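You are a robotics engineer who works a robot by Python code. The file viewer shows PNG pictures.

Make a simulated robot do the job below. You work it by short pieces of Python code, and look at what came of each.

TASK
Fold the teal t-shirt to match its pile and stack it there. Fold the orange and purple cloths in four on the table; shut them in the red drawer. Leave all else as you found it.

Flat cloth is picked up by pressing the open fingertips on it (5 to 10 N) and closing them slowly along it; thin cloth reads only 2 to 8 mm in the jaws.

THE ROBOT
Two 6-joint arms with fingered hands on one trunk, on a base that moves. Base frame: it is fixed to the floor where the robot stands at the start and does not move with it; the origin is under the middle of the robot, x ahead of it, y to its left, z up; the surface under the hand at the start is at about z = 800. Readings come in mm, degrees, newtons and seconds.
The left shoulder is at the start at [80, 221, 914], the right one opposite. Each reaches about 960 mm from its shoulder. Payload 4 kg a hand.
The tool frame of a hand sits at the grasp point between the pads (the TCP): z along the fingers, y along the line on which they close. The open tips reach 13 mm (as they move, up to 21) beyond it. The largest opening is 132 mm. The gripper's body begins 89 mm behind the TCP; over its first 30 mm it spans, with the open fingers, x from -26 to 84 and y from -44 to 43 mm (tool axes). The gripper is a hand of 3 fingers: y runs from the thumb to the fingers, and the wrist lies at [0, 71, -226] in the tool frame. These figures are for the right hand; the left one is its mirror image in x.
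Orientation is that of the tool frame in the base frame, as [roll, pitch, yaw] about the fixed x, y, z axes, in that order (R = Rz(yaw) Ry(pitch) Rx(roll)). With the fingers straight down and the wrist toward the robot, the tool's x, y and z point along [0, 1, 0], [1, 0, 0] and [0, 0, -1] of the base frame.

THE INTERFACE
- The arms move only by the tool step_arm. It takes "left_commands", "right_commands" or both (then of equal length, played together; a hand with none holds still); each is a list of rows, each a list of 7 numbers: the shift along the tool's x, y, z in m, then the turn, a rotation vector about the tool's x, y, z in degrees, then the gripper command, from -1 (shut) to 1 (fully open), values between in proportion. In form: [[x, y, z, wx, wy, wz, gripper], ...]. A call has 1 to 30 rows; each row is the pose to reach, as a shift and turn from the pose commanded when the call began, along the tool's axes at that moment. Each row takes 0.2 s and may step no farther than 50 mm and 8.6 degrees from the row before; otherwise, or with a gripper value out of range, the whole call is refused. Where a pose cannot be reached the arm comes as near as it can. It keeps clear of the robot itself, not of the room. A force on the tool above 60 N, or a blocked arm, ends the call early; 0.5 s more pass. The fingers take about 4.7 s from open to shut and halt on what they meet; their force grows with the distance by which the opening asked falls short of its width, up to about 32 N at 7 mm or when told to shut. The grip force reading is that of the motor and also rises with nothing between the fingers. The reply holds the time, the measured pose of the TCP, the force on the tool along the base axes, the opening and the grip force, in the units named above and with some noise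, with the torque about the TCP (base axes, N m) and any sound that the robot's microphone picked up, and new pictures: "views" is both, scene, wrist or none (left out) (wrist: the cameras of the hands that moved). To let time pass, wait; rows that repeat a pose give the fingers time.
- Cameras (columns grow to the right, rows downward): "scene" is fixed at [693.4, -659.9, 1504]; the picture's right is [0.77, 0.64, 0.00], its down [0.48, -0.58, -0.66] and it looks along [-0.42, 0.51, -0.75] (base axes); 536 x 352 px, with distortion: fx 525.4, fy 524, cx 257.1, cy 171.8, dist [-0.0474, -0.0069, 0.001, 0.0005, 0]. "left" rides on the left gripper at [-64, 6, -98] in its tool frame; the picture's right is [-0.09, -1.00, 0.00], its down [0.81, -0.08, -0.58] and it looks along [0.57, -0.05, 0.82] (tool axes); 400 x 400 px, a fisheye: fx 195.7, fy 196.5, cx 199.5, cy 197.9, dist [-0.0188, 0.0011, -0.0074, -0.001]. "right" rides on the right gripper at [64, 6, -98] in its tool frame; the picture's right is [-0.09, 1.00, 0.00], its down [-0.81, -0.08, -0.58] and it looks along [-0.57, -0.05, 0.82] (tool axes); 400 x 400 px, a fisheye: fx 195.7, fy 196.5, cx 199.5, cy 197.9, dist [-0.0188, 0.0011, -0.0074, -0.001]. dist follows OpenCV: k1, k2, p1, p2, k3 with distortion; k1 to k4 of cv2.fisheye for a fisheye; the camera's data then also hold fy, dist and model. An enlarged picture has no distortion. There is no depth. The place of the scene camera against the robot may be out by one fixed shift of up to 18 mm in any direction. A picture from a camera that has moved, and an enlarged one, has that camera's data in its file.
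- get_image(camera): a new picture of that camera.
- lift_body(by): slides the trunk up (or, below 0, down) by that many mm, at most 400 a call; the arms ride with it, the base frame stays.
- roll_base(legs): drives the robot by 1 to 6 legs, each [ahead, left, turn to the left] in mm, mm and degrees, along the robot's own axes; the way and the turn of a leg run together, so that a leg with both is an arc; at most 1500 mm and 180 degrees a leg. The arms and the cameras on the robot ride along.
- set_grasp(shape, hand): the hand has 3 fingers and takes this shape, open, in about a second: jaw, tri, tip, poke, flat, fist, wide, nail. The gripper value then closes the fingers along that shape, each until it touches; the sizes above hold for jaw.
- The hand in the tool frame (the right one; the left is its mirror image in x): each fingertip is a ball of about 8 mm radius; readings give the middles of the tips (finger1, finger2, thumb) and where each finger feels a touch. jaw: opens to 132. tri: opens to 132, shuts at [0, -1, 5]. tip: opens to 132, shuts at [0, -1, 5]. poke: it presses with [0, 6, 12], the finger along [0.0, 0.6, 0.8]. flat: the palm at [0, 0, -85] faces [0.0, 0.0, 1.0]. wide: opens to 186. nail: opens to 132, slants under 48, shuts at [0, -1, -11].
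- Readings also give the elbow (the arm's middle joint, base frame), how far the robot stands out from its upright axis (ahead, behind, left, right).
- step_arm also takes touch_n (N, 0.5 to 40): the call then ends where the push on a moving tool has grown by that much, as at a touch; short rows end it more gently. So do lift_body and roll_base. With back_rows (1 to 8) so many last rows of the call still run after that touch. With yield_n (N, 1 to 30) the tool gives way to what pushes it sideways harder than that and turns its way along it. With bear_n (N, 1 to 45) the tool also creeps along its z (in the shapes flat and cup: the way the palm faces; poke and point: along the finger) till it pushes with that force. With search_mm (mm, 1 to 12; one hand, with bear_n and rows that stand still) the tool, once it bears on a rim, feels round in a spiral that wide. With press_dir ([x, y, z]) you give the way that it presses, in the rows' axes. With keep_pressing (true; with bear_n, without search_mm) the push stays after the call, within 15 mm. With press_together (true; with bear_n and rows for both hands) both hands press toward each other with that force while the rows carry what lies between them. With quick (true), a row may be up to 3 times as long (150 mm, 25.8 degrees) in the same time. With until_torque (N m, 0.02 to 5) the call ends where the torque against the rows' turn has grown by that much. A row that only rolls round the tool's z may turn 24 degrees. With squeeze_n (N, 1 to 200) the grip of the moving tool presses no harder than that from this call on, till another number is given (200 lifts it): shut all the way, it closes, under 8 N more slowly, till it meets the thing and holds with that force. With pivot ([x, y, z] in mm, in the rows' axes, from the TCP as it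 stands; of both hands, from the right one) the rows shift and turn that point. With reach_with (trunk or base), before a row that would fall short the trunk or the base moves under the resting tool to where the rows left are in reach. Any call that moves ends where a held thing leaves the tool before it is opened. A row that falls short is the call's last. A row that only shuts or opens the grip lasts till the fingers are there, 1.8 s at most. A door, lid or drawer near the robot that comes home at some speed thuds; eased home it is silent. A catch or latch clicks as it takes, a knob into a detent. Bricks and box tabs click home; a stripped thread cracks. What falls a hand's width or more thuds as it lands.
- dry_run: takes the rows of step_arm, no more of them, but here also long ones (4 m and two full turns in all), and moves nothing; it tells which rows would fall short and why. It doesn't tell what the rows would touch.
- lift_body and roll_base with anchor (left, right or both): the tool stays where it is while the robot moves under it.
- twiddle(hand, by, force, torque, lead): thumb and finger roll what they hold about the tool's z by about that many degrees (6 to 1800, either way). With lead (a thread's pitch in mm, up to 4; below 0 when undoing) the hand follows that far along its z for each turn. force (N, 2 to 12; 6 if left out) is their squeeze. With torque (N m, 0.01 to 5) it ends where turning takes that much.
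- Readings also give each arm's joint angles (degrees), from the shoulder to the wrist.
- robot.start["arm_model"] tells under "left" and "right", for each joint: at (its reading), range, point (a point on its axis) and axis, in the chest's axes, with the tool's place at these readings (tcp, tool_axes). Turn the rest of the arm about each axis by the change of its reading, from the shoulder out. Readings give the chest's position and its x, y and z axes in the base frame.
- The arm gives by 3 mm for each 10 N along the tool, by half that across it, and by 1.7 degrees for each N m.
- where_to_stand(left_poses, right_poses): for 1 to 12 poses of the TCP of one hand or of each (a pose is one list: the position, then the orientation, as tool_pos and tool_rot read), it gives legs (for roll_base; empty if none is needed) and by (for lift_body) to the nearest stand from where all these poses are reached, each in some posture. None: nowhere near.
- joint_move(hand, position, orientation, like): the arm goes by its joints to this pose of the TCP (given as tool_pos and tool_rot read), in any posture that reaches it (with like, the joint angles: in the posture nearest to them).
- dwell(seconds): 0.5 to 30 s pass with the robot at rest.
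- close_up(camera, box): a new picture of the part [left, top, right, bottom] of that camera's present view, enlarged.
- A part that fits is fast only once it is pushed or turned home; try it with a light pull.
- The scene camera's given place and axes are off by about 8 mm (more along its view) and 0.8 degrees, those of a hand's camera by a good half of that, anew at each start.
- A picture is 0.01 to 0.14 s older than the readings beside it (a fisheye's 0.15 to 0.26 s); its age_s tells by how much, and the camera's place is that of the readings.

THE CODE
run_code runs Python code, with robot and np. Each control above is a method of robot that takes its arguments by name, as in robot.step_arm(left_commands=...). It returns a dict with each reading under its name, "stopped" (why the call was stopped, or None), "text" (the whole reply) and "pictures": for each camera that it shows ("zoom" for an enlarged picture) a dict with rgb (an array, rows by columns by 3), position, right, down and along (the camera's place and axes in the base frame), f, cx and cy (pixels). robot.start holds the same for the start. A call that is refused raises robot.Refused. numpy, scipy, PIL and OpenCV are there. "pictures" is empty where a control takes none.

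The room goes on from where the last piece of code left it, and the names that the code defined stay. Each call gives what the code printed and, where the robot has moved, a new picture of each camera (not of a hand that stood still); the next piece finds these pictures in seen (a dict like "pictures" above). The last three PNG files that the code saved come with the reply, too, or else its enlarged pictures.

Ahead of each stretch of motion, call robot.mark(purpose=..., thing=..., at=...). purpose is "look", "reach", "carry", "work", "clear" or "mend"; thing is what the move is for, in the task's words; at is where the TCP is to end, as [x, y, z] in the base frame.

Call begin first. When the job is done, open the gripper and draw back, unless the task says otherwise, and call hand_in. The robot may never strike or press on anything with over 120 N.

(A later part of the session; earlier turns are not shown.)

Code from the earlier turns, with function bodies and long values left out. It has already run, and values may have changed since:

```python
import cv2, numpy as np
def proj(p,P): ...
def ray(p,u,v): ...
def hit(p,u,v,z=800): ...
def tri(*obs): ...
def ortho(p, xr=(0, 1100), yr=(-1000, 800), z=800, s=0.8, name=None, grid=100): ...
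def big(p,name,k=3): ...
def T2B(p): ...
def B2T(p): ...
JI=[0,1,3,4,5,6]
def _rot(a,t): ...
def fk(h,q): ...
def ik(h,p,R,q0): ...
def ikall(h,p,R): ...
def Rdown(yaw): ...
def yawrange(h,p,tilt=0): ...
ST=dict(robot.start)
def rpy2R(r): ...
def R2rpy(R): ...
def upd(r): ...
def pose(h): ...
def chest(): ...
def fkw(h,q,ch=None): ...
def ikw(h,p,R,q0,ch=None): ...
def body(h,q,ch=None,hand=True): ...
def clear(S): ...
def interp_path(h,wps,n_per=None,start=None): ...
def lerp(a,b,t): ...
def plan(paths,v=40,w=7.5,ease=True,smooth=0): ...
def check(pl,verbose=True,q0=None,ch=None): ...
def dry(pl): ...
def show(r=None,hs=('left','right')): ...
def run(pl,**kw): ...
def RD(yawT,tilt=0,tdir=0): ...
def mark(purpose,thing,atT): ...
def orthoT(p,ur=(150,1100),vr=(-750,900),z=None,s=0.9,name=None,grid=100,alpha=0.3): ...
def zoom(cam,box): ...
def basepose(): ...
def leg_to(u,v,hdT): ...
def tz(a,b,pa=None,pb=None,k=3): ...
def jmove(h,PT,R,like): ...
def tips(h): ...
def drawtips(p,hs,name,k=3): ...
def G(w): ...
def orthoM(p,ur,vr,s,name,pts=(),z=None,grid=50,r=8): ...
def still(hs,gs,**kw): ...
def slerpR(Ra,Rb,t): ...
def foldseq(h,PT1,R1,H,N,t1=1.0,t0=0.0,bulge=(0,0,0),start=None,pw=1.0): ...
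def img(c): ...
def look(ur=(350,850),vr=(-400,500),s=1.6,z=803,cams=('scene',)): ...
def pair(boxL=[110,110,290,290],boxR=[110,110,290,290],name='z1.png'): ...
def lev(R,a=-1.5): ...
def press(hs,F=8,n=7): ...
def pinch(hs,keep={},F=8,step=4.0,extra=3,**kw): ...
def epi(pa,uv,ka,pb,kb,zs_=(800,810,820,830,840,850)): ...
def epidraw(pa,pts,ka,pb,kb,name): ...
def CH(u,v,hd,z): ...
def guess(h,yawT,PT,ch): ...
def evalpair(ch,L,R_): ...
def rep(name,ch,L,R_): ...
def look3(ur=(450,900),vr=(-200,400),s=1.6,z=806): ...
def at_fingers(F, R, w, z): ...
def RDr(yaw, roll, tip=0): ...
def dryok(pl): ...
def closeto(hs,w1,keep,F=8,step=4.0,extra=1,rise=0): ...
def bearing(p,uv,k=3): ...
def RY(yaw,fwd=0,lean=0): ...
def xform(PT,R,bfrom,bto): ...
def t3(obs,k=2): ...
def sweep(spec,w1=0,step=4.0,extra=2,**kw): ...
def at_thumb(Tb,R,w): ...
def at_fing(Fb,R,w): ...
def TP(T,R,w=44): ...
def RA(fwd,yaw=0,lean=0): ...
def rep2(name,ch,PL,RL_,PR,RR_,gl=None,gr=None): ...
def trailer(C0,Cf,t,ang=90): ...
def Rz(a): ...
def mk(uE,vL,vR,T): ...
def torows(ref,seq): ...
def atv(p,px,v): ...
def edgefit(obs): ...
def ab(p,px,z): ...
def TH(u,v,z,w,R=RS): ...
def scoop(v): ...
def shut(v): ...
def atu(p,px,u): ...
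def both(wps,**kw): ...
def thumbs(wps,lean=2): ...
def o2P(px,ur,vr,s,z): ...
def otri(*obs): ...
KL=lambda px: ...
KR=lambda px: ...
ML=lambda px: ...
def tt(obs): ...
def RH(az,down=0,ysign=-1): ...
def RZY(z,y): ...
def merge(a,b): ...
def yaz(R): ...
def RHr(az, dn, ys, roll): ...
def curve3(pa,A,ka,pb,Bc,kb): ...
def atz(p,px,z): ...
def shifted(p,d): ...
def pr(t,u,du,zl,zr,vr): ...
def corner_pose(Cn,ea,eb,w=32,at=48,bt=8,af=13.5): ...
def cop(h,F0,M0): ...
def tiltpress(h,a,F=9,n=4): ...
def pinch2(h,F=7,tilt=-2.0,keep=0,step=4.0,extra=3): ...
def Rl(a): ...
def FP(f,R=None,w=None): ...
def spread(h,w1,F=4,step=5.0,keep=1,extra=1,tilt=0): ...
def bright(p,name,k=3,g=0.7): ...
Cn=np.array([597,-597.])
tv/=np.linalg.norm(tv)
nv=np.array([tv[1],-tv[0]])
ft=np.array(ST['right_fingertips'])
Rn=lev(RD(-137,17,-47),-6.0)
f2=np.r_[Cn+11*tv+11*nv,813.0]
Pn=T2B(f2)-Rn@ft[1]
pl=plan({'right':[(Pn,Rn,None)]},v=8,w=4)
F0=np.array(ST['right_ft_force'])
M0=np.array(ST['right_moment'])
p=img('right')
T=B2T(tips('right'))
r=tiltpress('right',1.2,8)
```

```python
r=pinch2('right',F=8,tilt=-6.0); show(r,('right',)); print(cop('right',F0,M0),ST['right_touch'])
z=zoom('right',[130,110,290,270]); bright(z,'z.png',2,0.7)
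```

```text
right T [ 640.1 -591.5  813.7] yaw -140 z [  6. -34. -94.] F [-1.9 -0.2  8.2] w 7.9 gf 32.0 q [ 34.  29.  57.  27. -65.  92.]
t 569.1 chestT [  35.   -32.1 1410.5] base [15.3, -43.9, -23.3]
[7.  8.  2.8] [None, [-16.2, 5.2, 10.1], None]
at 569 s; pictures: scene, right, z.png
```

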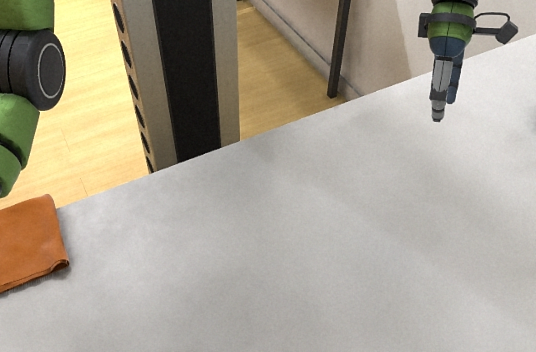

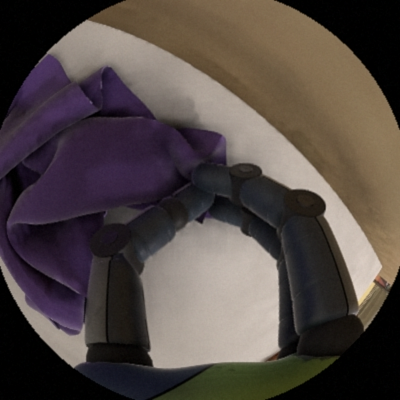

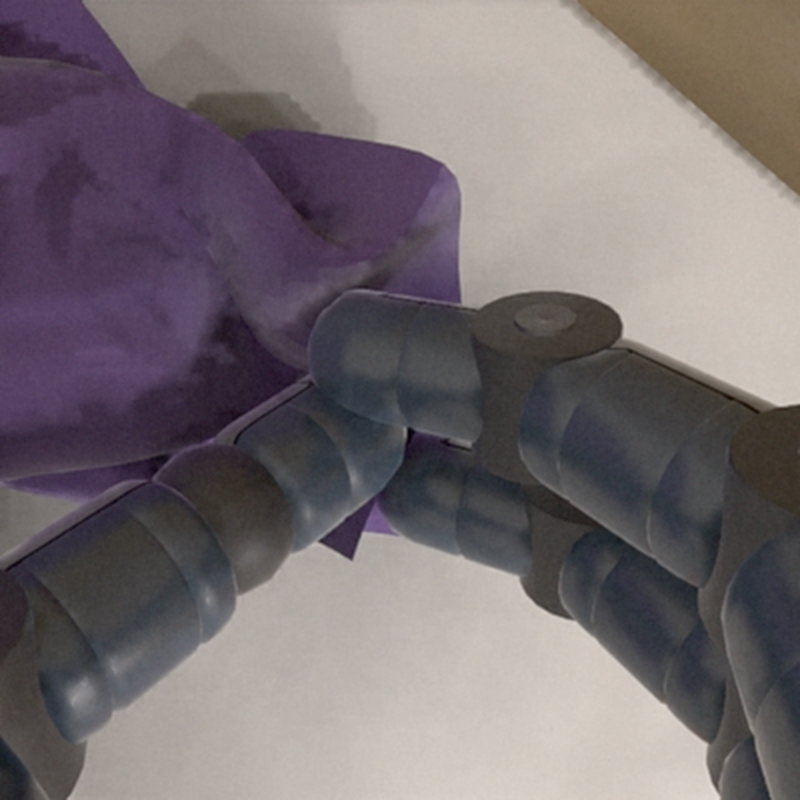

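```python
print(B2T(ST['chest position']), basepose())
```

```text
[  35.   -32.1 1410.5] (array([ 31.2, -34.4]), -0.3000000000000007)
at 569 s; pictures: none, as the robot has not moved
```

```python
q0=np.array(ST['right_joint angles'])
for cz in (1410,1480):
  for P in ((560,-130,1290),(520,-110,1290),(600,-100,1290)):
    for nm,R in (('RD-110,30',RD(-110,30,0)),('RD-100,45',RD(-100,45,10)),('RD-90,45',RD(-90,45,10)),('RD-130,40',RD(-130,40,20)),('RH30,30',RH(30,30,-1)),('RH45,20',RH(45,20,-1))):
        q,e=ikw('right',T2B(P),R,q0,CH(35,-33,0,cz)); print(cz,P,nm,round(e),q[JI].round())
```

```text
1410 (560, -130, 1290) RD-110,30 15 [  -9.   34.  140.   36. -115.  142.]
1410 (560, -130, 1290) RD-100,45 0 [  -5.   28.  145.   44. -108.  129.]
1410 (560, -130, 1290) RD-90,45 0 [  -5.   30.  144.   48. -114.  123.]
1410 (560, -130, 1290) RD-130,40 0 [ -5.  26. 147.  34. -97. 156.]
1410 (560, -130, 1290) RH30,30 0 [   6.   24.  140.   75. -109.   94.]
1410 (560, -130, 1290) RH45,20 0 [  12.   21.  133.   91. -108.   76.]
1410 (520, -110, 1290) RD-110,30 26 [ -13.   30.  147.   33. -115.  144.]
1410 (520, -110, 1290) RD-100,45 20 [ -10.   30.  147.   43. -114.  134.]
1410 (520, -110, 1290) RD-90,45 15 [  -8.   29.  147.   48. -115.  127.]
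1410 (520, -110, 1290) RD-130,40 26 [  -9.   29.  147.   32. -104.  161.]
1410 (520, -110, 1290) RH30,30 3 [   3.   21.  147.   74. -110.   99.]
1410 (520, -110, 1290) RH45,20 0 [  10.   17.  140.   91. -107.   80.]
1410 (600, -100, 1290) RD-110,30 0 [ -14.   39.  131.   30. -115.  140.]
1410 (600, -100, 1290) RD-100,45 0 [ -10.   30.  138.   38. -103.  126.]
1410 (600, -100, 1290) RD-90,45 0 [  -9.   32.  136.   43. -109.  119.]
1410 (600, -100, 1290) RD-130,40 0 [-10.  28. 139.  29. -92. 154.]
1410 (600, -100, 1290) RH30,30 0 [   1.   27.  133.   68. -106.   91.]
1410 (600, -100, 1290) RH45,20 0 [   7.   25.  126.   86. -105.   73.]
1480 (560, -130, 1290) RD-110,30 0 [ -10.   24.  140.   32. -110.  136.]
1480 (560, -130, 1290) RD-100,45 0 [ -5.  14. 145.  42. -97. 119.]
1480 (560, -130, 1290) RD-90,45 0 [  -5.   16.  144.   45. -104.  113.]
1480 (560, -130, 1290) RD-130,40 0 [ -5.  12. 146.  33. -85. 148.]
1480 (560, -130, 1290) RH30,30 0 [   6.   12.  139.   71. -105.   81.]
1480 (560, -130, 1290) RH45,20 0 [  12.   12.  130.   88. -108.   63.]
1480 (520, -110, 1290) RD-110,30 0 [ -16.   22.  146.   28. -113.  139.]
1480 (520, -110, 1290) RD-100,45 20 [ -10.   14.  147.   40. -101.  123.]
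1480 (520, -110, 1290) RD-90,45 14 [  -9.   16.  147.   43. -107.  117.]
1480 (520, -110, 1290) RD-130,40 24 [ -9.  12. 147.  32. -88. 152.]
1480 (520, -110, 1290) RH30,30 0 [   3.    7.  146.   69. -105.   84.]
1480 (520, -110, 1290) RH45,20 0 [  10.    7.  137.   87. -106.   66.]
1480 (600, -100, 1290) RD-110,30 0 [ -14.   28.  132.   28. -106.  134.]
1480 (600, -100, 1290) RD-100,45 0 [-10.  18. 137.  37. -94. 118.]
1480 (600, -100, 1290) RD-90,45 0 [  -9.   20.  136.   41. -100.  111.]
1480 (600, -100, 1290) RD-130,40 0 [-10.  16. 138.  29. -81. 148.]
1480 (600, -100, 1290) RH30,30 0 [   1.   16.  132.   66. -102.   79.]
1480 (600, -100, 1290) RH45,20 0 [   7.   16.  124.   83. -104.   62.]
at 569 s; pictures: none, as the robot has not moved
```

```python
Rh=RD(-97,42,10)
pl=plan({'right':[(T2B((645,-575,860)),RD(-137,20,-55),None),(T2B((660,-500,1030)),RD(-130,22,-35),None),(T2B((650,-370,1200)),RD(-115,32,-10),None),(T2B((615,-220,1285)),RD(-103,40,5),None),(T2B((590,-110,1295)),Rh,None)]},v=32,smooth=2)
check(pl)
if dryok(pl):
    mark('carry','purple cloth',(590,-110,1295))
    r=run(pl); show(r,('right',))
    r=upd(robot.dwell(seconds=1.0))
    big(img('scene'),'s.png',2); big(img('left'),'l.png',2); big(img('right'),'r.png',2)
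```

```text
right rows 25 ikerr 0.0 jump 7 clear {'table': 100, 'wallL': 896, 'wallR': 37, 'wallB': 362} 
   qmin [  -8.   23.   62.   29. -110.   91.] qmax [ 35.  33. 138.  52. -68. 127.] end [  -8.   33.  138.   42. -110.  127.]
right T [ 589.2 -108.7 1291.4] yaw -93 z [ 66.  12. -74.] F [ 2.5 -0.2  2.2] w 2.4 gf 14.0 q [  -9.   32.  138.   42. -110.  128.]
t 574.9 chestT [  36.3  -32.  1410.5] base [15.2, -43.9, -23.3]
at 579 s; pictures: scene, right, s.png, l.png, r.png
```

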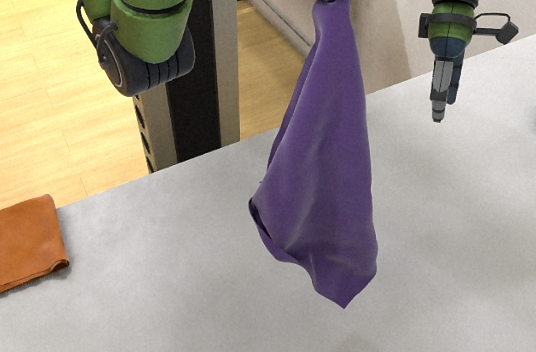

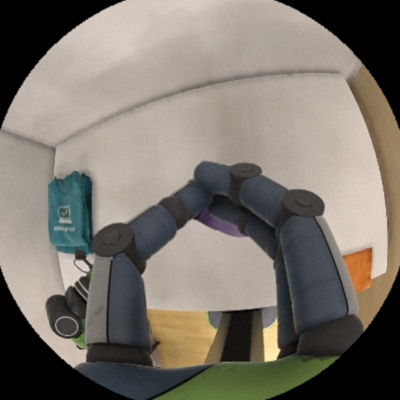

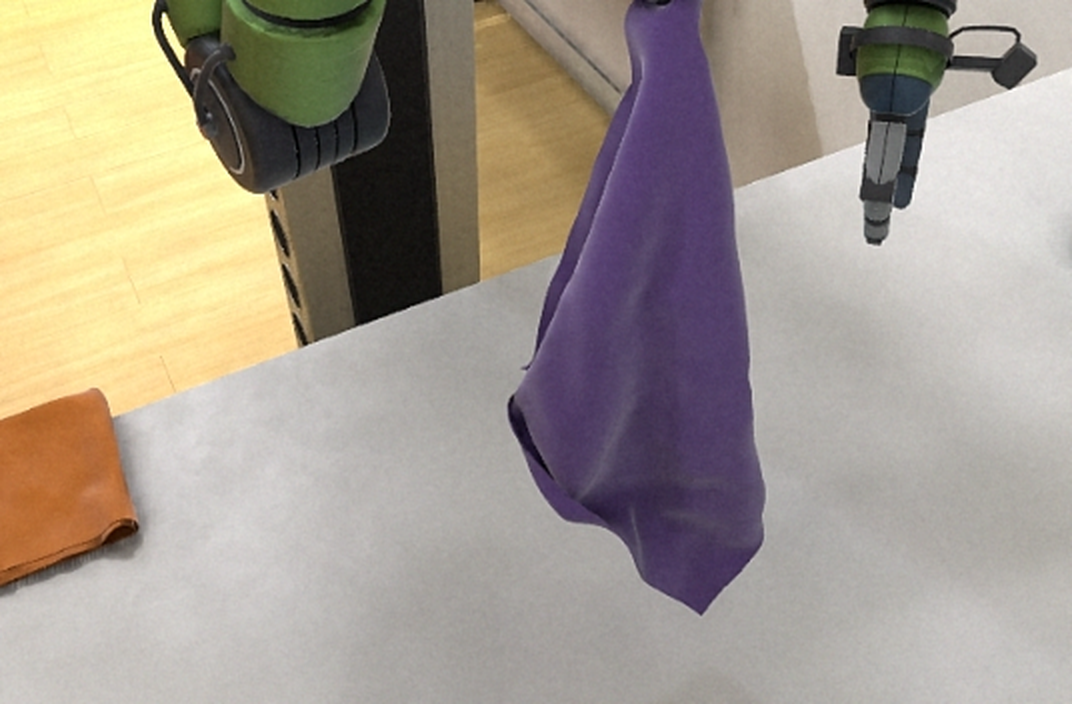

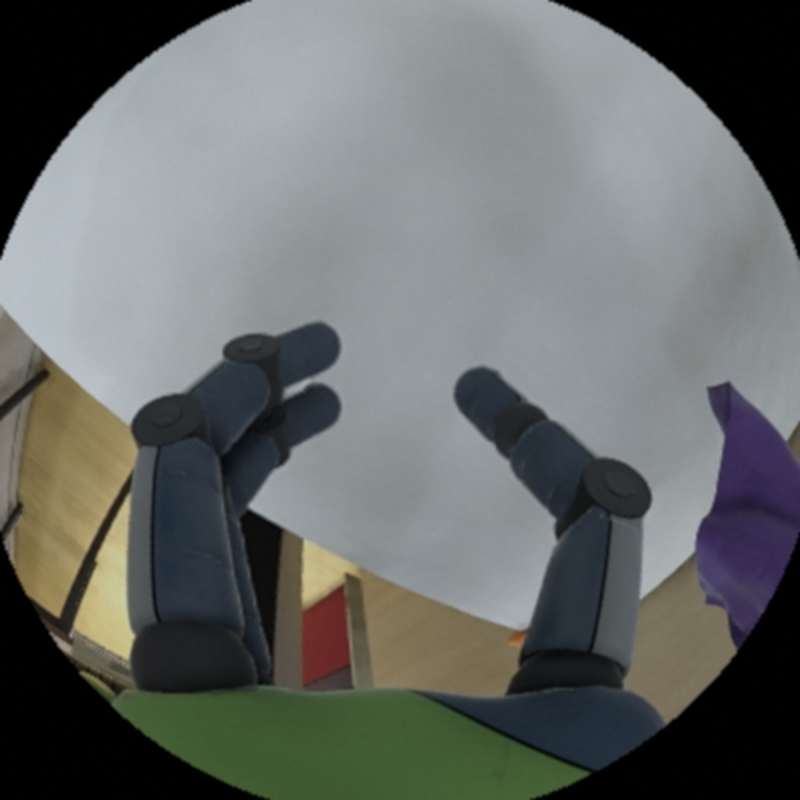

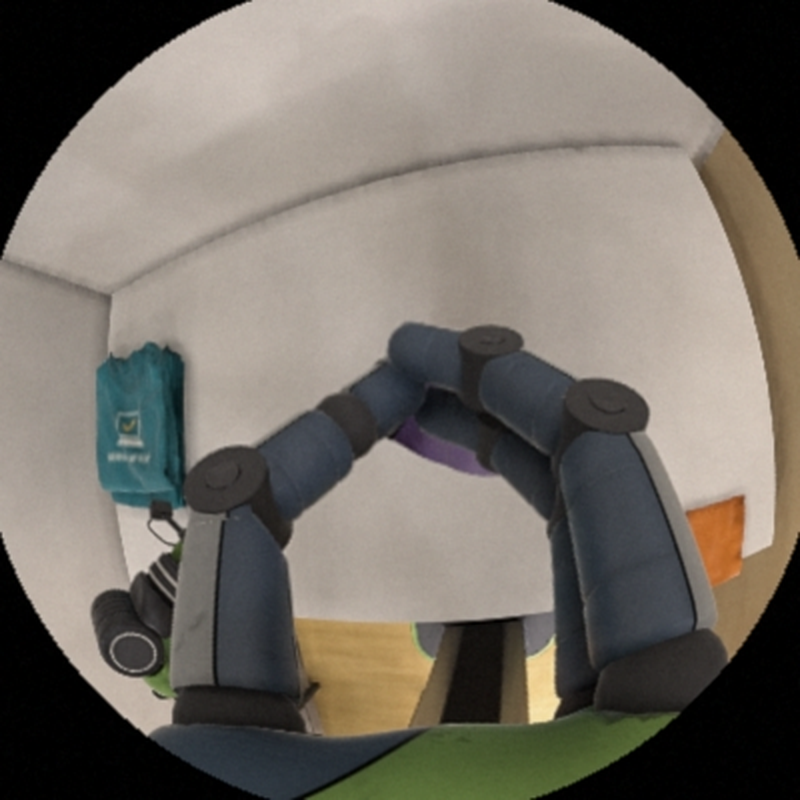

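```python
zs=zoom('scene',[230,150,400,320]); bright(zs,'zs.png',2,0.7)
zl=zoom('left',[290,180,400,340]); bright(zl,'zl.png',2,0.7)
zr=zoom('right',[170,170,270,270]); bright(zr,'zr.png',2,0.7)
print(zs['rgb'].shape,zl['rgb'].shape,zr['rgb'].shape)
```

```text
(351, 536, 3) (400, 400, 3) (400, 400, 3)
at 579 s; pictures: zs.png, zl.png, zr.png
```

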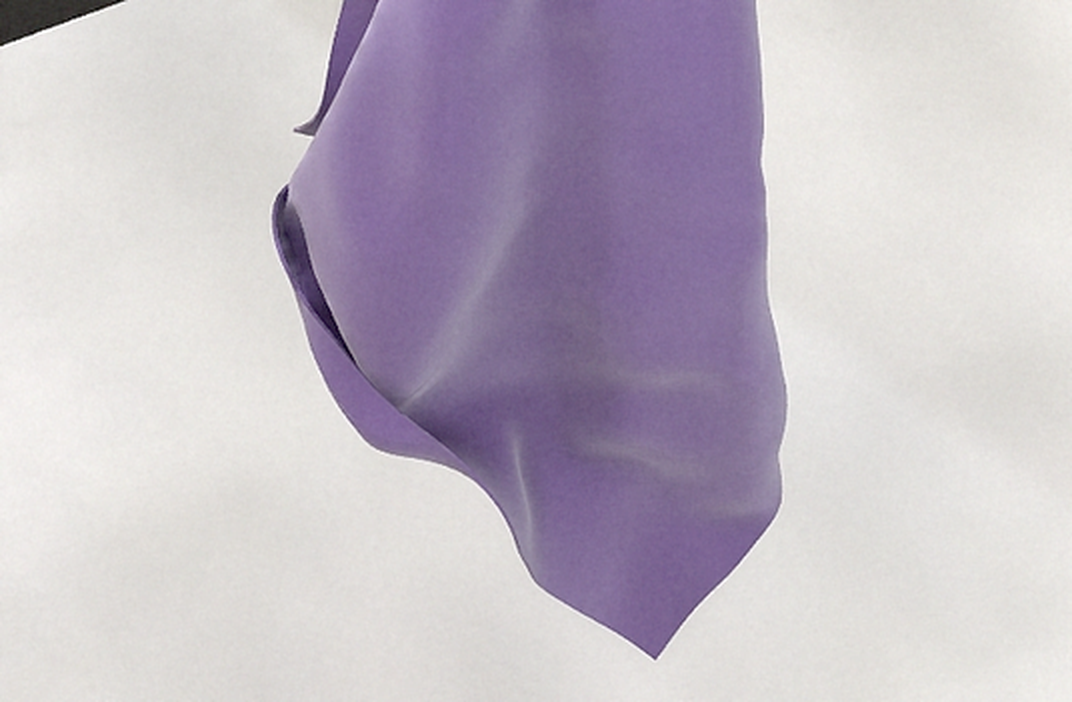

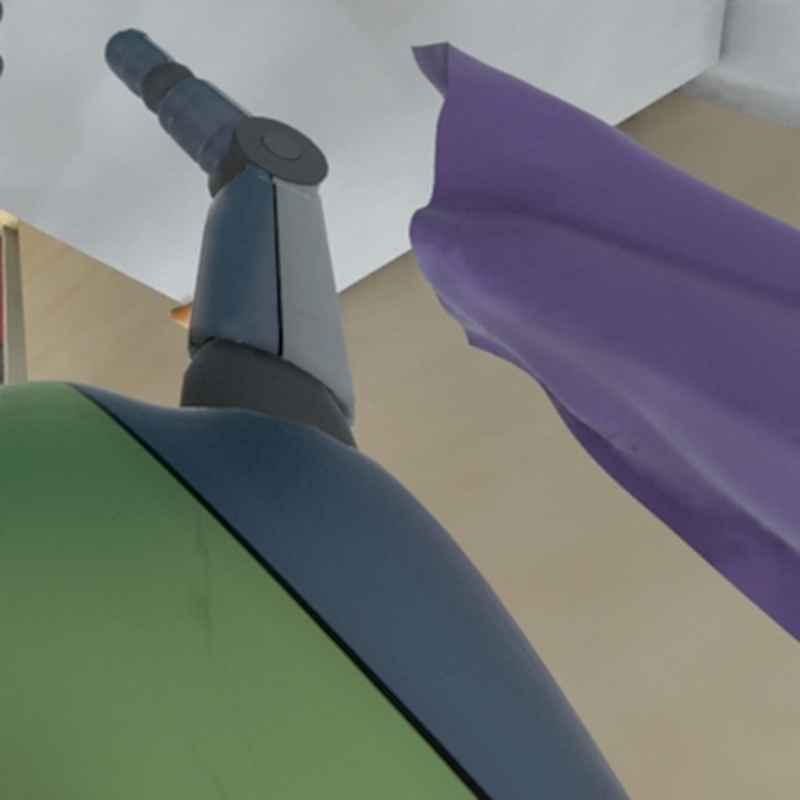

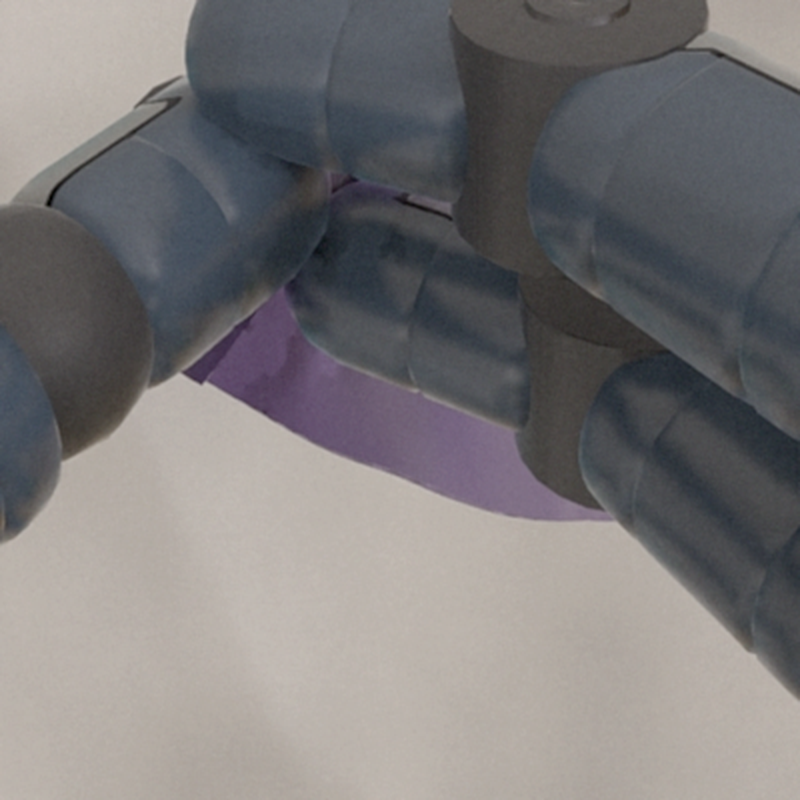

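```python
zs2=shifted(zs,(-2,-6,0))
print('tip',tt([(zs2,(655,658),2),(zl,(413,47),2)]))
print('tip2',tt([(zs2,(780,510),2),(zl,(447,43),2)]))
for nm,a in (('B',(295,130)),('D',(288,186)),('bend',(375,447)),('side',(275,215))):
    for b in ((470,345),(413,235),(545,390),(600,465),(430,205)):
        print(nm,b,tt([(zs2,a,2),(zl,b,2)]))
z1=zoom('scene',[235,165,295,245]); bright(z1,'zs.png',2,0.7)
z2=zoom('left',[335,265,400,340]); bright(z2,'zl.png',2,0.7)
```

```text
tip (array([ 669., -101.,  881.]), array([1.5, 1.5]))
tip2 (array([660., -56., 922.]), array([1.8, 1.8]))
B (470, 345) (array([ 531., -155., 1020.]), array([0.1, 0.1]))
B (413, 235) (array([ 535., -140.,  984.]), array([26.5, 26.5]))
B (545, 390) (array([ 544., -164., 1043.]), array([2.7, 2.7]))
B (600, 465) (array([ 545., -169., 1062.]), array([13.8, 13.8]))
B (430, 205) (array([ 548., -136.,  983.]), array([38.1, 38.1]))
D (470, 345) (array([ 537., -164., 1015.]), array([6.6, 6.6]))
D (413, 235) (array([ 541., -149.,  976.]), array([20.2, 20.2]))
D (545, 390) (array([ 550., -172., 1038.]), array([9.2, 9.2]))
D (600, 465) (array([ 551., -177., 1058.]), array([20.3, 20.3]))
D (430, 205) (array([ 554., -146.,  975.]), array([32.3, 32.3]))
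bend (470, 345) (array([ 572., -176.,  995.]), array([45.6, 45.6]))
bend (413, 235) (array([ 578., -165.,  949.]), array([19.5, 19.5]))
bend (545, 390) (array([ 585., -184., 1021.]), array([46.4, 46.4]))
bend (600, 465) (array([ 585., -188., 1043.]), array([56.7, 56.7]))
bend (430, 205) (array([ 591., -164.,  946.]), array([6.2, 6.2]))
side (470, 345) (array([ 539., -171., 1012.]), array([9.4, 9.4]))
side (413, 235) (array([ 544., -157.,  972.]), array([17.9, 17.9]))
side (545, 390) (array([ 553., -179., 1036.]), array([11.9, 11.9]))
side (600, 465) (array([ 553., -184., 1056.]), array([23.1, 23.1]))
side (430, 205) (array([ 557., -153.,  971.]), array([30.3, 30.3]))
at 579 s; pictures: zs.png, zl.png
```

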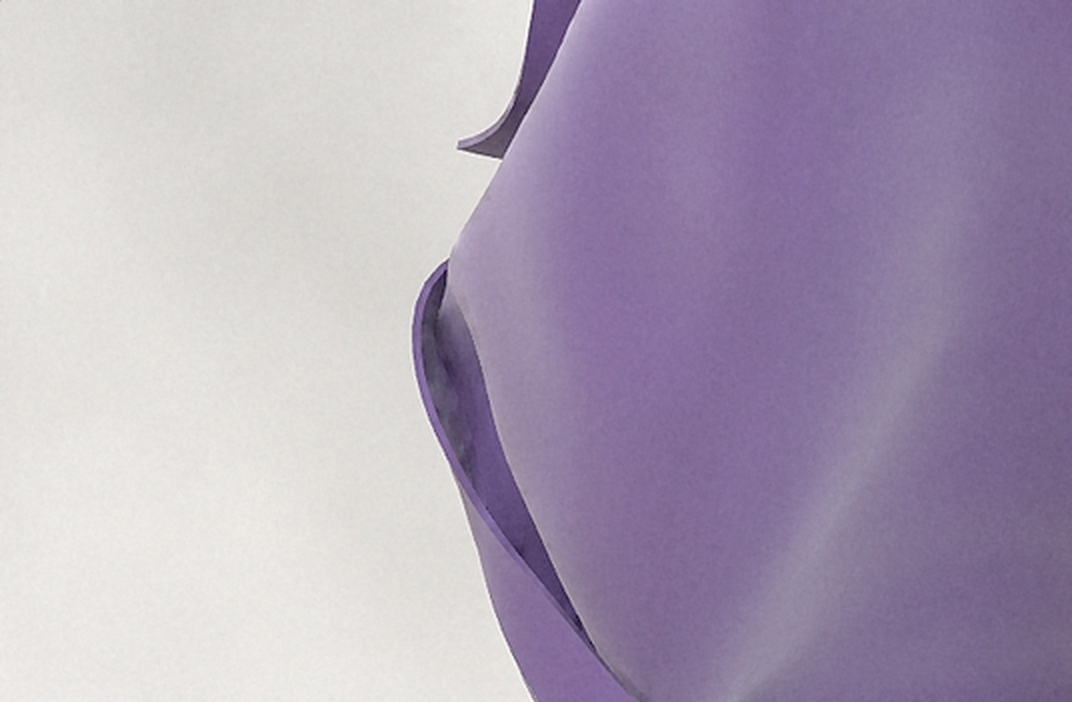

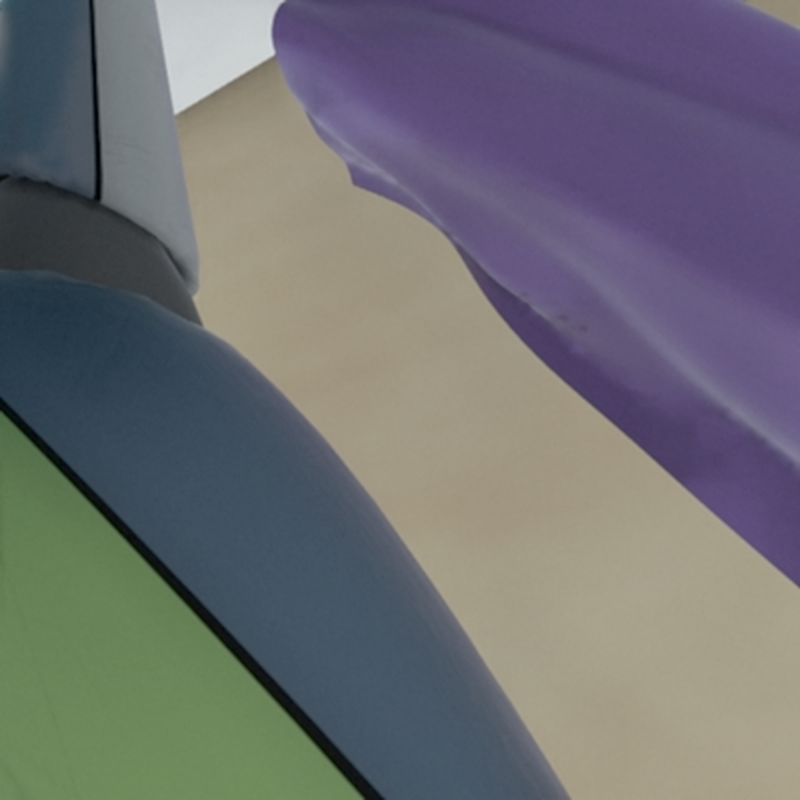

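```python
ch=chest(); qR=np.array(ST['right_joint angles']); qL=np.array(ST['left_joint angles']); print(qL[JI].round())
for P in ((680,-40,1295),(660,-80,1295),(700,-120,1295)):
    for nm,R in (('RD-150,30,20',RD(-150,30,20)),('RD-155,40,20',RD(-155,40,20)),('RD-160,30,0',RD(-160,30,0)),('RD-150,35,-20',RD(-150,35,-20)),('RD-160,40,-30',RD(-160,40,-30)),('RD-165,40,60',RD(-165,40,60))):
        q,e=ikw('right',T2B(P),R,qR,ch); y=B2T(R[:,1]); print(P,nm,round(e),q[JI].round(),'yhead',round(np.degrees(np.arctan2(y[1],y[0]))),'yz',round(y[2],2))
for P in ((500,0,1070),(620,-20,1020),(480,-40,1070),(600,-60,1020)):
    for nm,R in (('-15,25',RH(-15,25,1)),('-5,25',RH(-5,25,1)),('-5,10',RH(-5,10,1)),('-20,10',RH(-20,10,1))):
        q,e=ikw('left',T2B(P),R,qL,ch); print(P,nm,round(e),q[JI].round())
```

```text
[  8.  -7. 132.  34. -88. 130.]
(680, -40, 1295) RD-150,30,20 0 [-19.  41. 118.   7. -89. 172.] yhead -148 yz -0.49
(680, -40, 1295) RD-155,40,20 12 [-20.  34. 124.   5. -77. 172.] yhead -153 yz -0.64
(680, -40, 1295) RD-160,30,0 7 [-25.  41. 117. -10. -90. 172.] yhead -157 yz -0.47
(680, -40, 1295) RD-150,35,-20 0 [-29.  42. 115. -15. -90. 158.] yhead -145 yz -0.37
(680, -40, 1295) RD-160,40,-30 0 [-34.  41. 113. -30. -86. 163.] yhead -153 yz -0.41
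(680, -40, 1295) RD-165,40,60 90 [ -5.  33. 113.  42. -71. 172.] yhead -173 yz -0.45
(660, -80, 1295) RD-150,30,20 0 [-15.  38. 124.  11. -93. 171.] yhead -148 yz -0.49
(660, -80, 1295) RD-155,40,20 7 [-15.  31. 130.   9. -81. 172.] yhead -153 yz -0.64
(660, -80, 1295) RD-160,30,0 0 [-22.  39. 124.  -7. -94. 172.] yhead -157 yz -0.47
(660, -80, 1295) RD-150,35,-20 0 [-26.  39. 122. -12. -94. 156.] yhead -145 yz -0.37
(660, -80, 1295) RD-160,40,-30 0 [-31.  37. 120. -28. -89. 159.] yhead -153 yz -0.41
(660, -80, 1295) RD-165,40,60 89 [ -0.  30. 119.  45. -74. 172.] yhead -173 yz -0.45
(700, -120, 1295) RD-150,30,20 0 [ -8.  41. 118.  18. -90. 168.] yhead -148 yz -0.49
(700, -120, 1295) RD-155,40,20 0 [ -8.  34. 124.  15. -78. 171.] yhead -153 yz -0.64
(700, -120, 1295) RD-160,30,0 0 [-15.  41. 118.  -1. -90. 170.] yhead -157 yz -0.47
(700, -120, 1295) RD-150,35,-20 0 [-19.  40. 118.  -6. -91. 154.] yhead -145 yz -0.37
(700, -120, 1295) RD-160,40,-30 0 [-24.  39. 117. -21. -86. 158.] yhead -153 yz -0.41
(700, -120, 1295) RD-165,40,60 74 [  4.  36. 110.  47. -76. 172.] yhead -173 yz -0.45
(500, 0, 1070) -15,25 0 [-18. -22. 138.  45. -59.  65.]
(500, 0, 1070) -5,25 0 [-28. -23. 139.  25. -49.  83.]
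(500, 0, 1070) -5,10 0 [-30. -28. 132.  35. -27.  62.]
(500, 0, 1070) -20,10 0 [-13. -27. 131.  68. -52.  32.]
(620, -20, 1020) -15,25 0 [-15.  -5. 115.  50. -57.  57.]
(620, -20, 1020) -5,25 0 [-21.  -6. 116.  35. -47.  72.]
(620, -20, 1020) -5,10 0 [-22. -10. 111.  53. -29.  44.]
(620, -20, 1020) -20,10 0 [-12.  -8. 109.  71. -52.  26.]
(480, -40, 1070) -15,25 0 [-30. -22. 138.  34. -52.  75.]
(480, -40, 1070) -5,25 0 [-40. -22. 138.  10. -46.  97.]
(480, -40, 1070) -5,10 0 [-43. -27. 132.   7. -23.  90.]
(480, -40, 1070) -20,10 0 [-26. -28. 132.  60. -41.  39.]
(600, -60, 1020) -15,25 0 [-23.  -6. 116.  44. -52.  63.]
(600, -60, 1020) -5,25 0 [-29.  -6. 116.  26. -43.  81.]
(600, -60, 1020) -5,10 0 [-30. -10. 111.  40. -23.  57.]
(600, -60, 1020) -20,10 0 [-19.  -9. 110.  68. -45.  30.]
at 579 s; pictures: none, as the robot has not moved
```

```python
RRh=RD(-158,32,-10); RLg=RH(-12,18,1)
pl=plan({'right':[(T2B((645,-85,1295)),RD(-128,36,0),None),(T2B((700,-50,1295)),RRh,None)],
         'left':[(T2B((515,100,1025)),slerpR(pose('left')[1],RLg,0.55),G(40)),(T2B((520,-5,1050)),RLg,G(40))]},v=25,w=6,smooth=1)
check(pl)
if dryok(pl):
    mark('reach','purple cloth, side corner',(520,-5,1050))
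    r=run(pl); show(r)
    big(img('scene'),'s.png',2); big(img('left'),'l.png',2); big(img('right'),'r.png',2)
```

```text
right rows 15 ikerr 0.0 jump 5 clear {'table': 247, 'wallL': 810, 'wallR': 370, 'wallB': 372} 
   qmin [ -25.   33.  113.  -13. -109.  128.] qmax [ -9.  42. 137.  40. -87. 168.] end [-25.  42. 113. -13. -87. 168.]
left rows 15 ikerr 0.0 jump 7 clear {'table': 214, 'wallL': 524, 'wallR': 634, 'wallB': 510} 
   qmin [-21. -23. 131.  34. -87.  56.] qmax [  6.  -7. 137.  48. -45. 128.] end [-21. -23. 131.  48. -45.  56.]
   arm-arm 54
left T [ 520.2   -4.9 1050.2] yaw 78 z [ 93. -20. -32.] F [-4.1  3.9  1.1] w 38.3 gf 0.0 q [-21. -23. 131.  47. -45.  56.]
right T [ 699.7  -49.6 1294.9] yaw -154 z [ 52.  -9. -85.] F [ 1.4 -0.2  1.6] w 2.4 gf 14.1 q [-26.  42. 114. -13. -88. 168.]
t 583.5 chestT [  36.1  -31.3 1410.5] base [15.3, -43.9, -23.3]
at 586 s; pictures: scene, right, left, s.png, l.png, r.png
```

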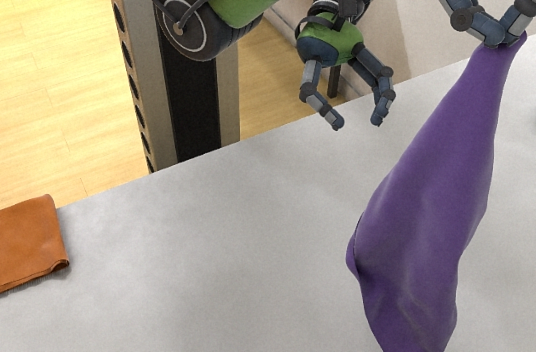

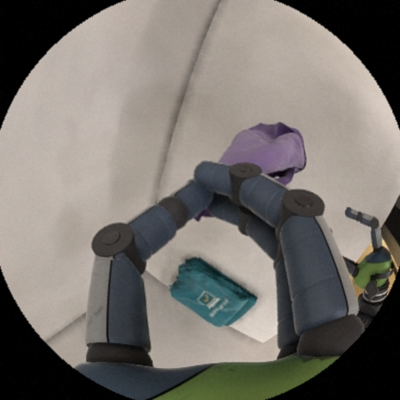

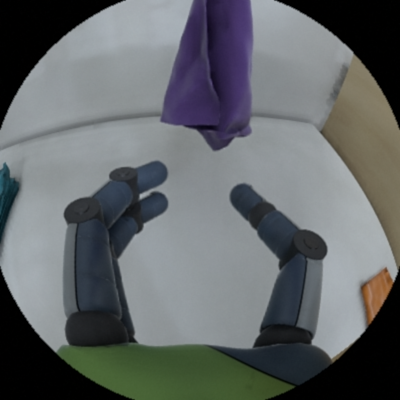

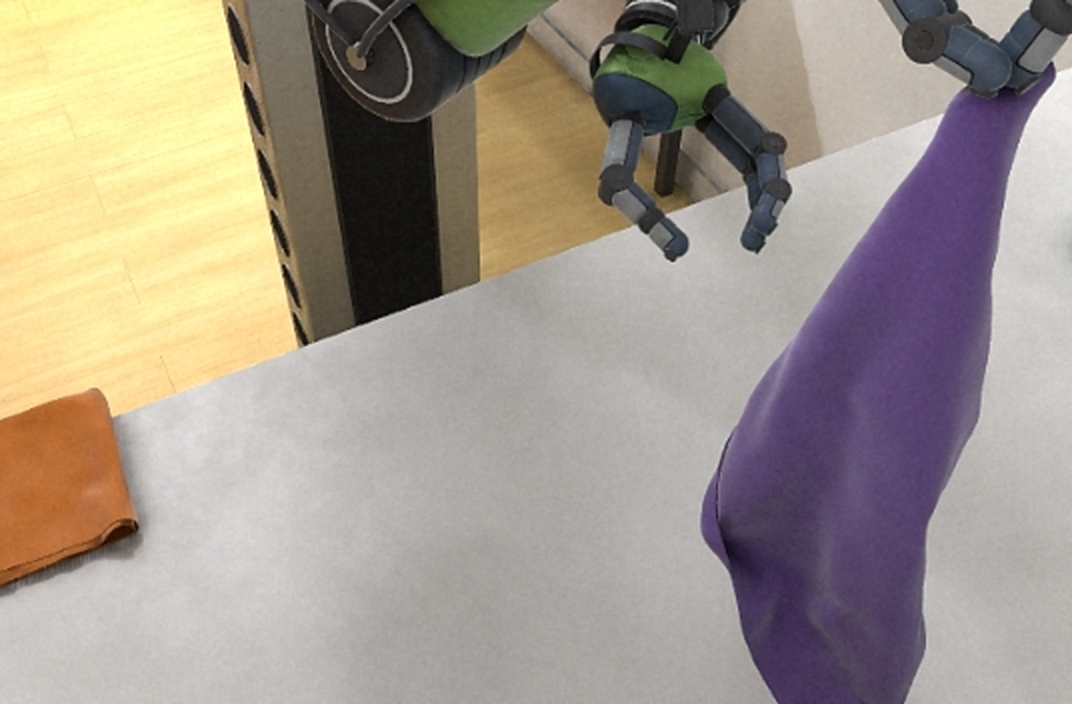

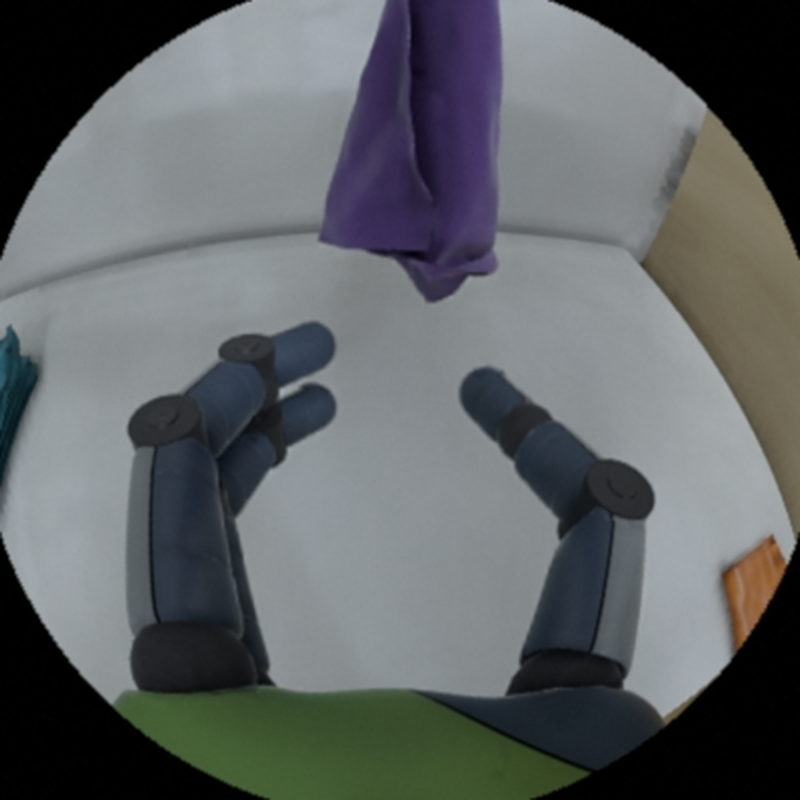

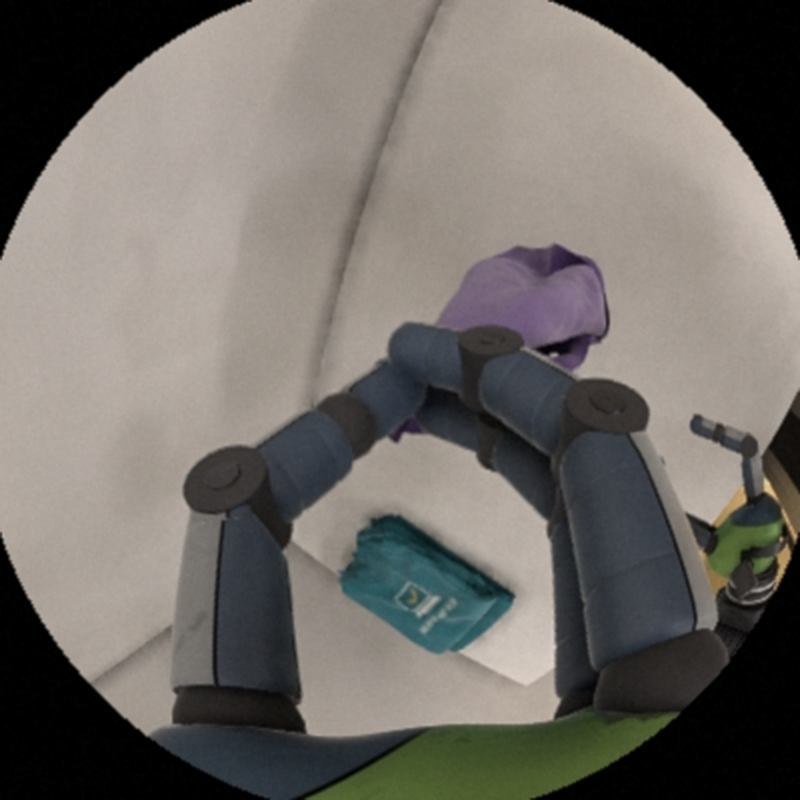

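```python
zl=zoom('left',[150,50,270,160]); bright(zl,'zl.png',2,0.6)
zr=zoom('right',[230,110,320,200]); bright(zr,'zr.png',2,0.6)
zs=zoom('scene',[320,150,460,310]); bright(zs,'zs.png',2,0.7)
Bp=T2B([632,-22,1020])
for p in (zl,zr,zs): print(proj(p,Bp)*2)
```

```text
[298.6 630.9]
[463.  648.6]
[540.3 221.8]
at 587 s; pictures: zl.png, zr.png, zs.png
```

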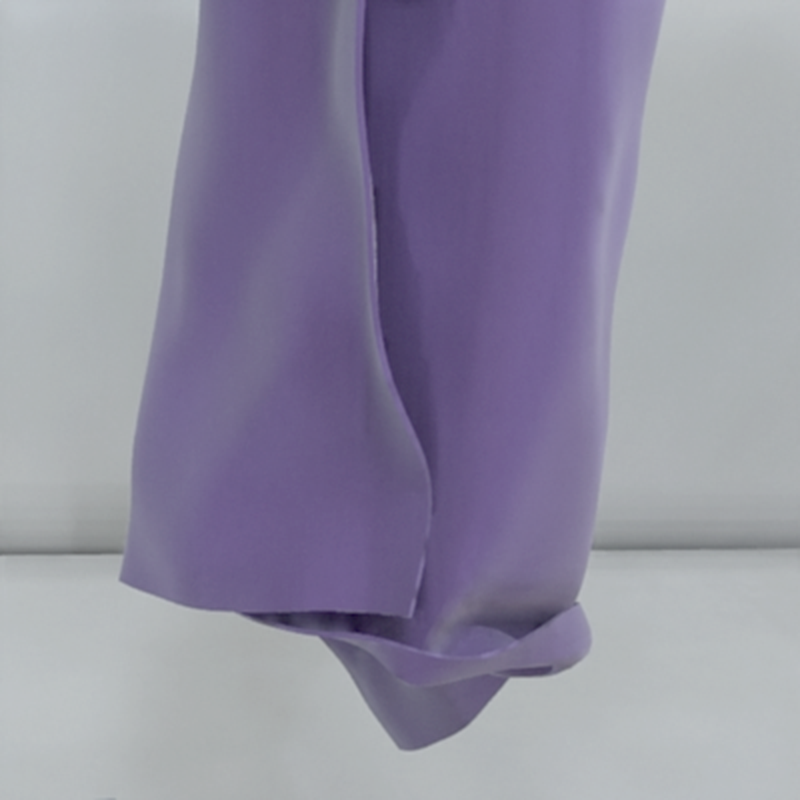

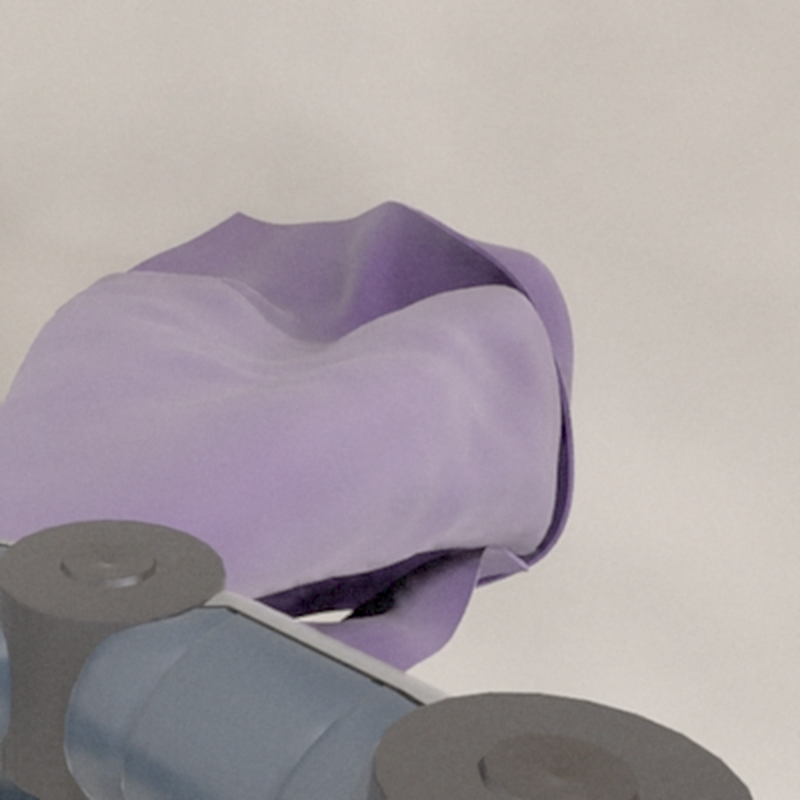

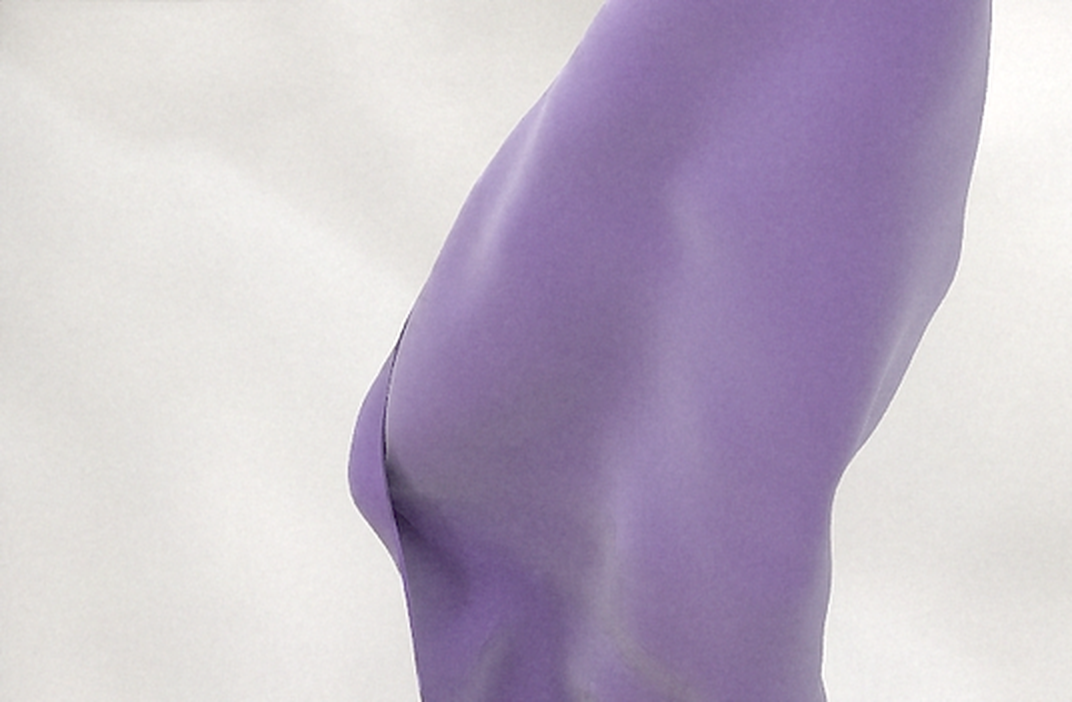

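```python
print('B',tt([(zl,(413,615),2),(zr,(528,570),2)]))
print('tip',tt([(zl,(410,750),2),(zr,(238,213),2)]))
for a in ((422,560),(432,500),(415,430),(385,360),(375,250),(362,100)):
    best=min([(tt([(zl,a,2),(zr,b,2)])[1][0],b) for b in [(528,570),(515,558),(500,548),(484,550),(478,575),(472,595),(462,622),(450,640),(430,655),(410,668)]])
    print(a,best,tt([(zl,a,2),(zr,best[1],2)])[0])
for a in ((300,612),(200,607),(120,580),(580,602),(590,640),(410,686),(240,614)):
    o=B2T(np.array(zl['position'])); 
    print(a,[ (atu(zl,(a[0]/2,a[1]/2),u)) for u in (640,670,700)])
```

```text
B (array([ 630.,  -47., 1025.]), array([0.7, 0.7]))
tip (array([ 764., -100.,  874.]), array([3., 3.]))
(422, 560) (np.float64(0.6), (484, 550)) [ 641.  -49. 1031.]
(432, 500) (np.float64(0.3), (484, 550)) [ 642.  -50. 1043.]
(415, 430) (np.float64(0.4), (472, 595)) [ 640.  -43. 1058.]
(385, 360) (np.float64(0.9), (450, 640)) [ 639.  -34. 1071.]
(375, 250) (np.float64(0.1), (430, 655)) [ 642.  -32. 1086.]
(362, 100) (np.float64(1.9), (410, 668)) [ 646.  -30. 1103.]
(300, 612) [array([ 640.,  -24., 1019.]), array([ 670.,  -30., 1000.]), array([700., -37., 980.])]
(200, 607) [array([ 640.,   -2., 1021.]), array([ 670.,   -5., 1002.]), array([700.,  -7., 983.])]
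(120, 580) [array([ 640.,   15., 1028.]), array([ 670.,   15., 1009.]), array([700.,  14., 991.])]
(580, 602) [array([ 640.,  -90., 1021.]), array([ 670., -107., 1001.]), array([ 700., -124.,  982.])]
(590, 640) [array([ 640.,  -96., 1010.]), array([ 670., -114.,  989.]), array([ 700., -131.,  969.])]
(410, 686) [array([640., -52., 999.]), array([670., -63., 976.]), array([700., -74., 953.])]
(240, 614) [array([ 640.,  -10., 1019.]), array([ 670.,  -15., 1000.]), array([700., -19., 980.])]
at 587 s; pictures: none, as the robot has not moved
```

```python
print(B2T(np.array(zr['position'])), B2T(np.array(zl['position'])))
for z in (1020,1050,1075):
    print(z,[atz(zr,(a[0]/2,a[1]/2),z)[:2] for a in ((265,595),(380,567),(484,548),(528,557),(555,500),(560,400))])
RLg2=RH(22,12,1); w2=24
wp=[(622,-60,1078),(648,-44,1078),(650,-27,1074),(648,-37,1040)]
pl=plan({'left':[(at_thumb(a,RLg2,w2),RLg2,G(w2)) for a in wp]},v=15,w=5)
check(pl); print(dryok(pl))
```

```text
[ 662.1 -103.8 1393.4] [ 449.9   17.  1142.5]
1020 [array([683., -12.]), array([661., -32.]), array([641., -47.]), array([631., -50.]), array([633., -65.]), array([644., -86.])]
1050 [array([682., -20.]), array([661., -38.]), array([643., -52.]), array([633., -54.]), array([635., -68.]), array([646., -88.])]
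1075 [array([680., -26.]), array([661., -43.]), array([644., -56.]), array([635., -58.]), array([637., -70.]), array([647., -89.])]
left rows 22 ikerr 0.0 jump 4 clear {'table': 201, 'wallL': 525, 'wallR': 639, 'wallB': 522} 
   qmin [-20. -24. 123.  33. -45.  51.] qmax [  8. -19. 133.  48. -33.  67.] end [  6. -20. 123.  48. -33.  51.]
True
at 587 s; pictures: scene
```

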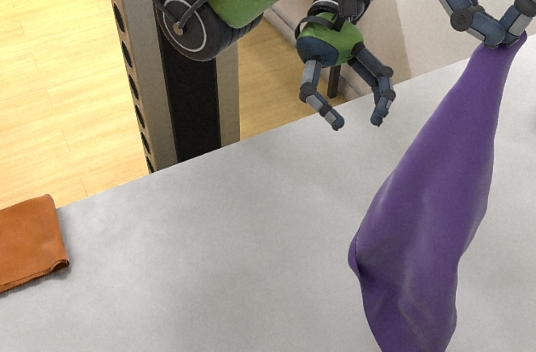

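```python
RLg2=RH(12,12,1); w2=24
def LT(ball,R=None,w=None):
    R=RLg2 if R is None else R; w=w2 if w is None else w
    return (T2B(at_thumb(ball,R,w)),R,G(w))
pl=plan({'left':[LT((590,-58,1074)),LT((624,-48,1078))]},v=20,w=5,smooth=1)
check(pl)
if dryok(pl):
    mark('reach','purple cloth, side corner',at_thumb((624,-48,1078),RLg2,w2))
    r=run(pl); show(r,('left',)); print(B2T(tips('left')))
    zl=zoom('left',[120,100,290,270]); bright(zl,'zl.png',2,0.6)
    zr=zoom('right',[230,120,340,230]); bright(zr,'zr.png',2,0.6)
```

```text
left rows 8 ikerr 0.0 jump 16 clear {'table': 190, 'wallL': 521, 'wallR': 555, 'wallB': 504} 
   qmin [-39. -22. 117. -20. -43.  60.] qmax [-23.  -5. 130.  43. -31. 116.] end [-36.  -5. 117. -13. -32. 110.]
left T [ 616.1  -28.1 1078.9] yaw 102 z [ 96.  21. -20.] F [-3.7  2.2  1.9] w 23.8 gf 0.1 q [-36.  -6. 118. -14. -32. 110.]
t 588.8 chestT [  36.8  -31.6 1410.5] base [15.2, -43.9, -23.3]
[[ 619.9   -6.7 1089.3]
 [ 614.2   -8.  1065.8]
 [ 623.8  -47.9 1078.3]]
at 589 s; pictures: scene, left, zl.png, zr.png
```

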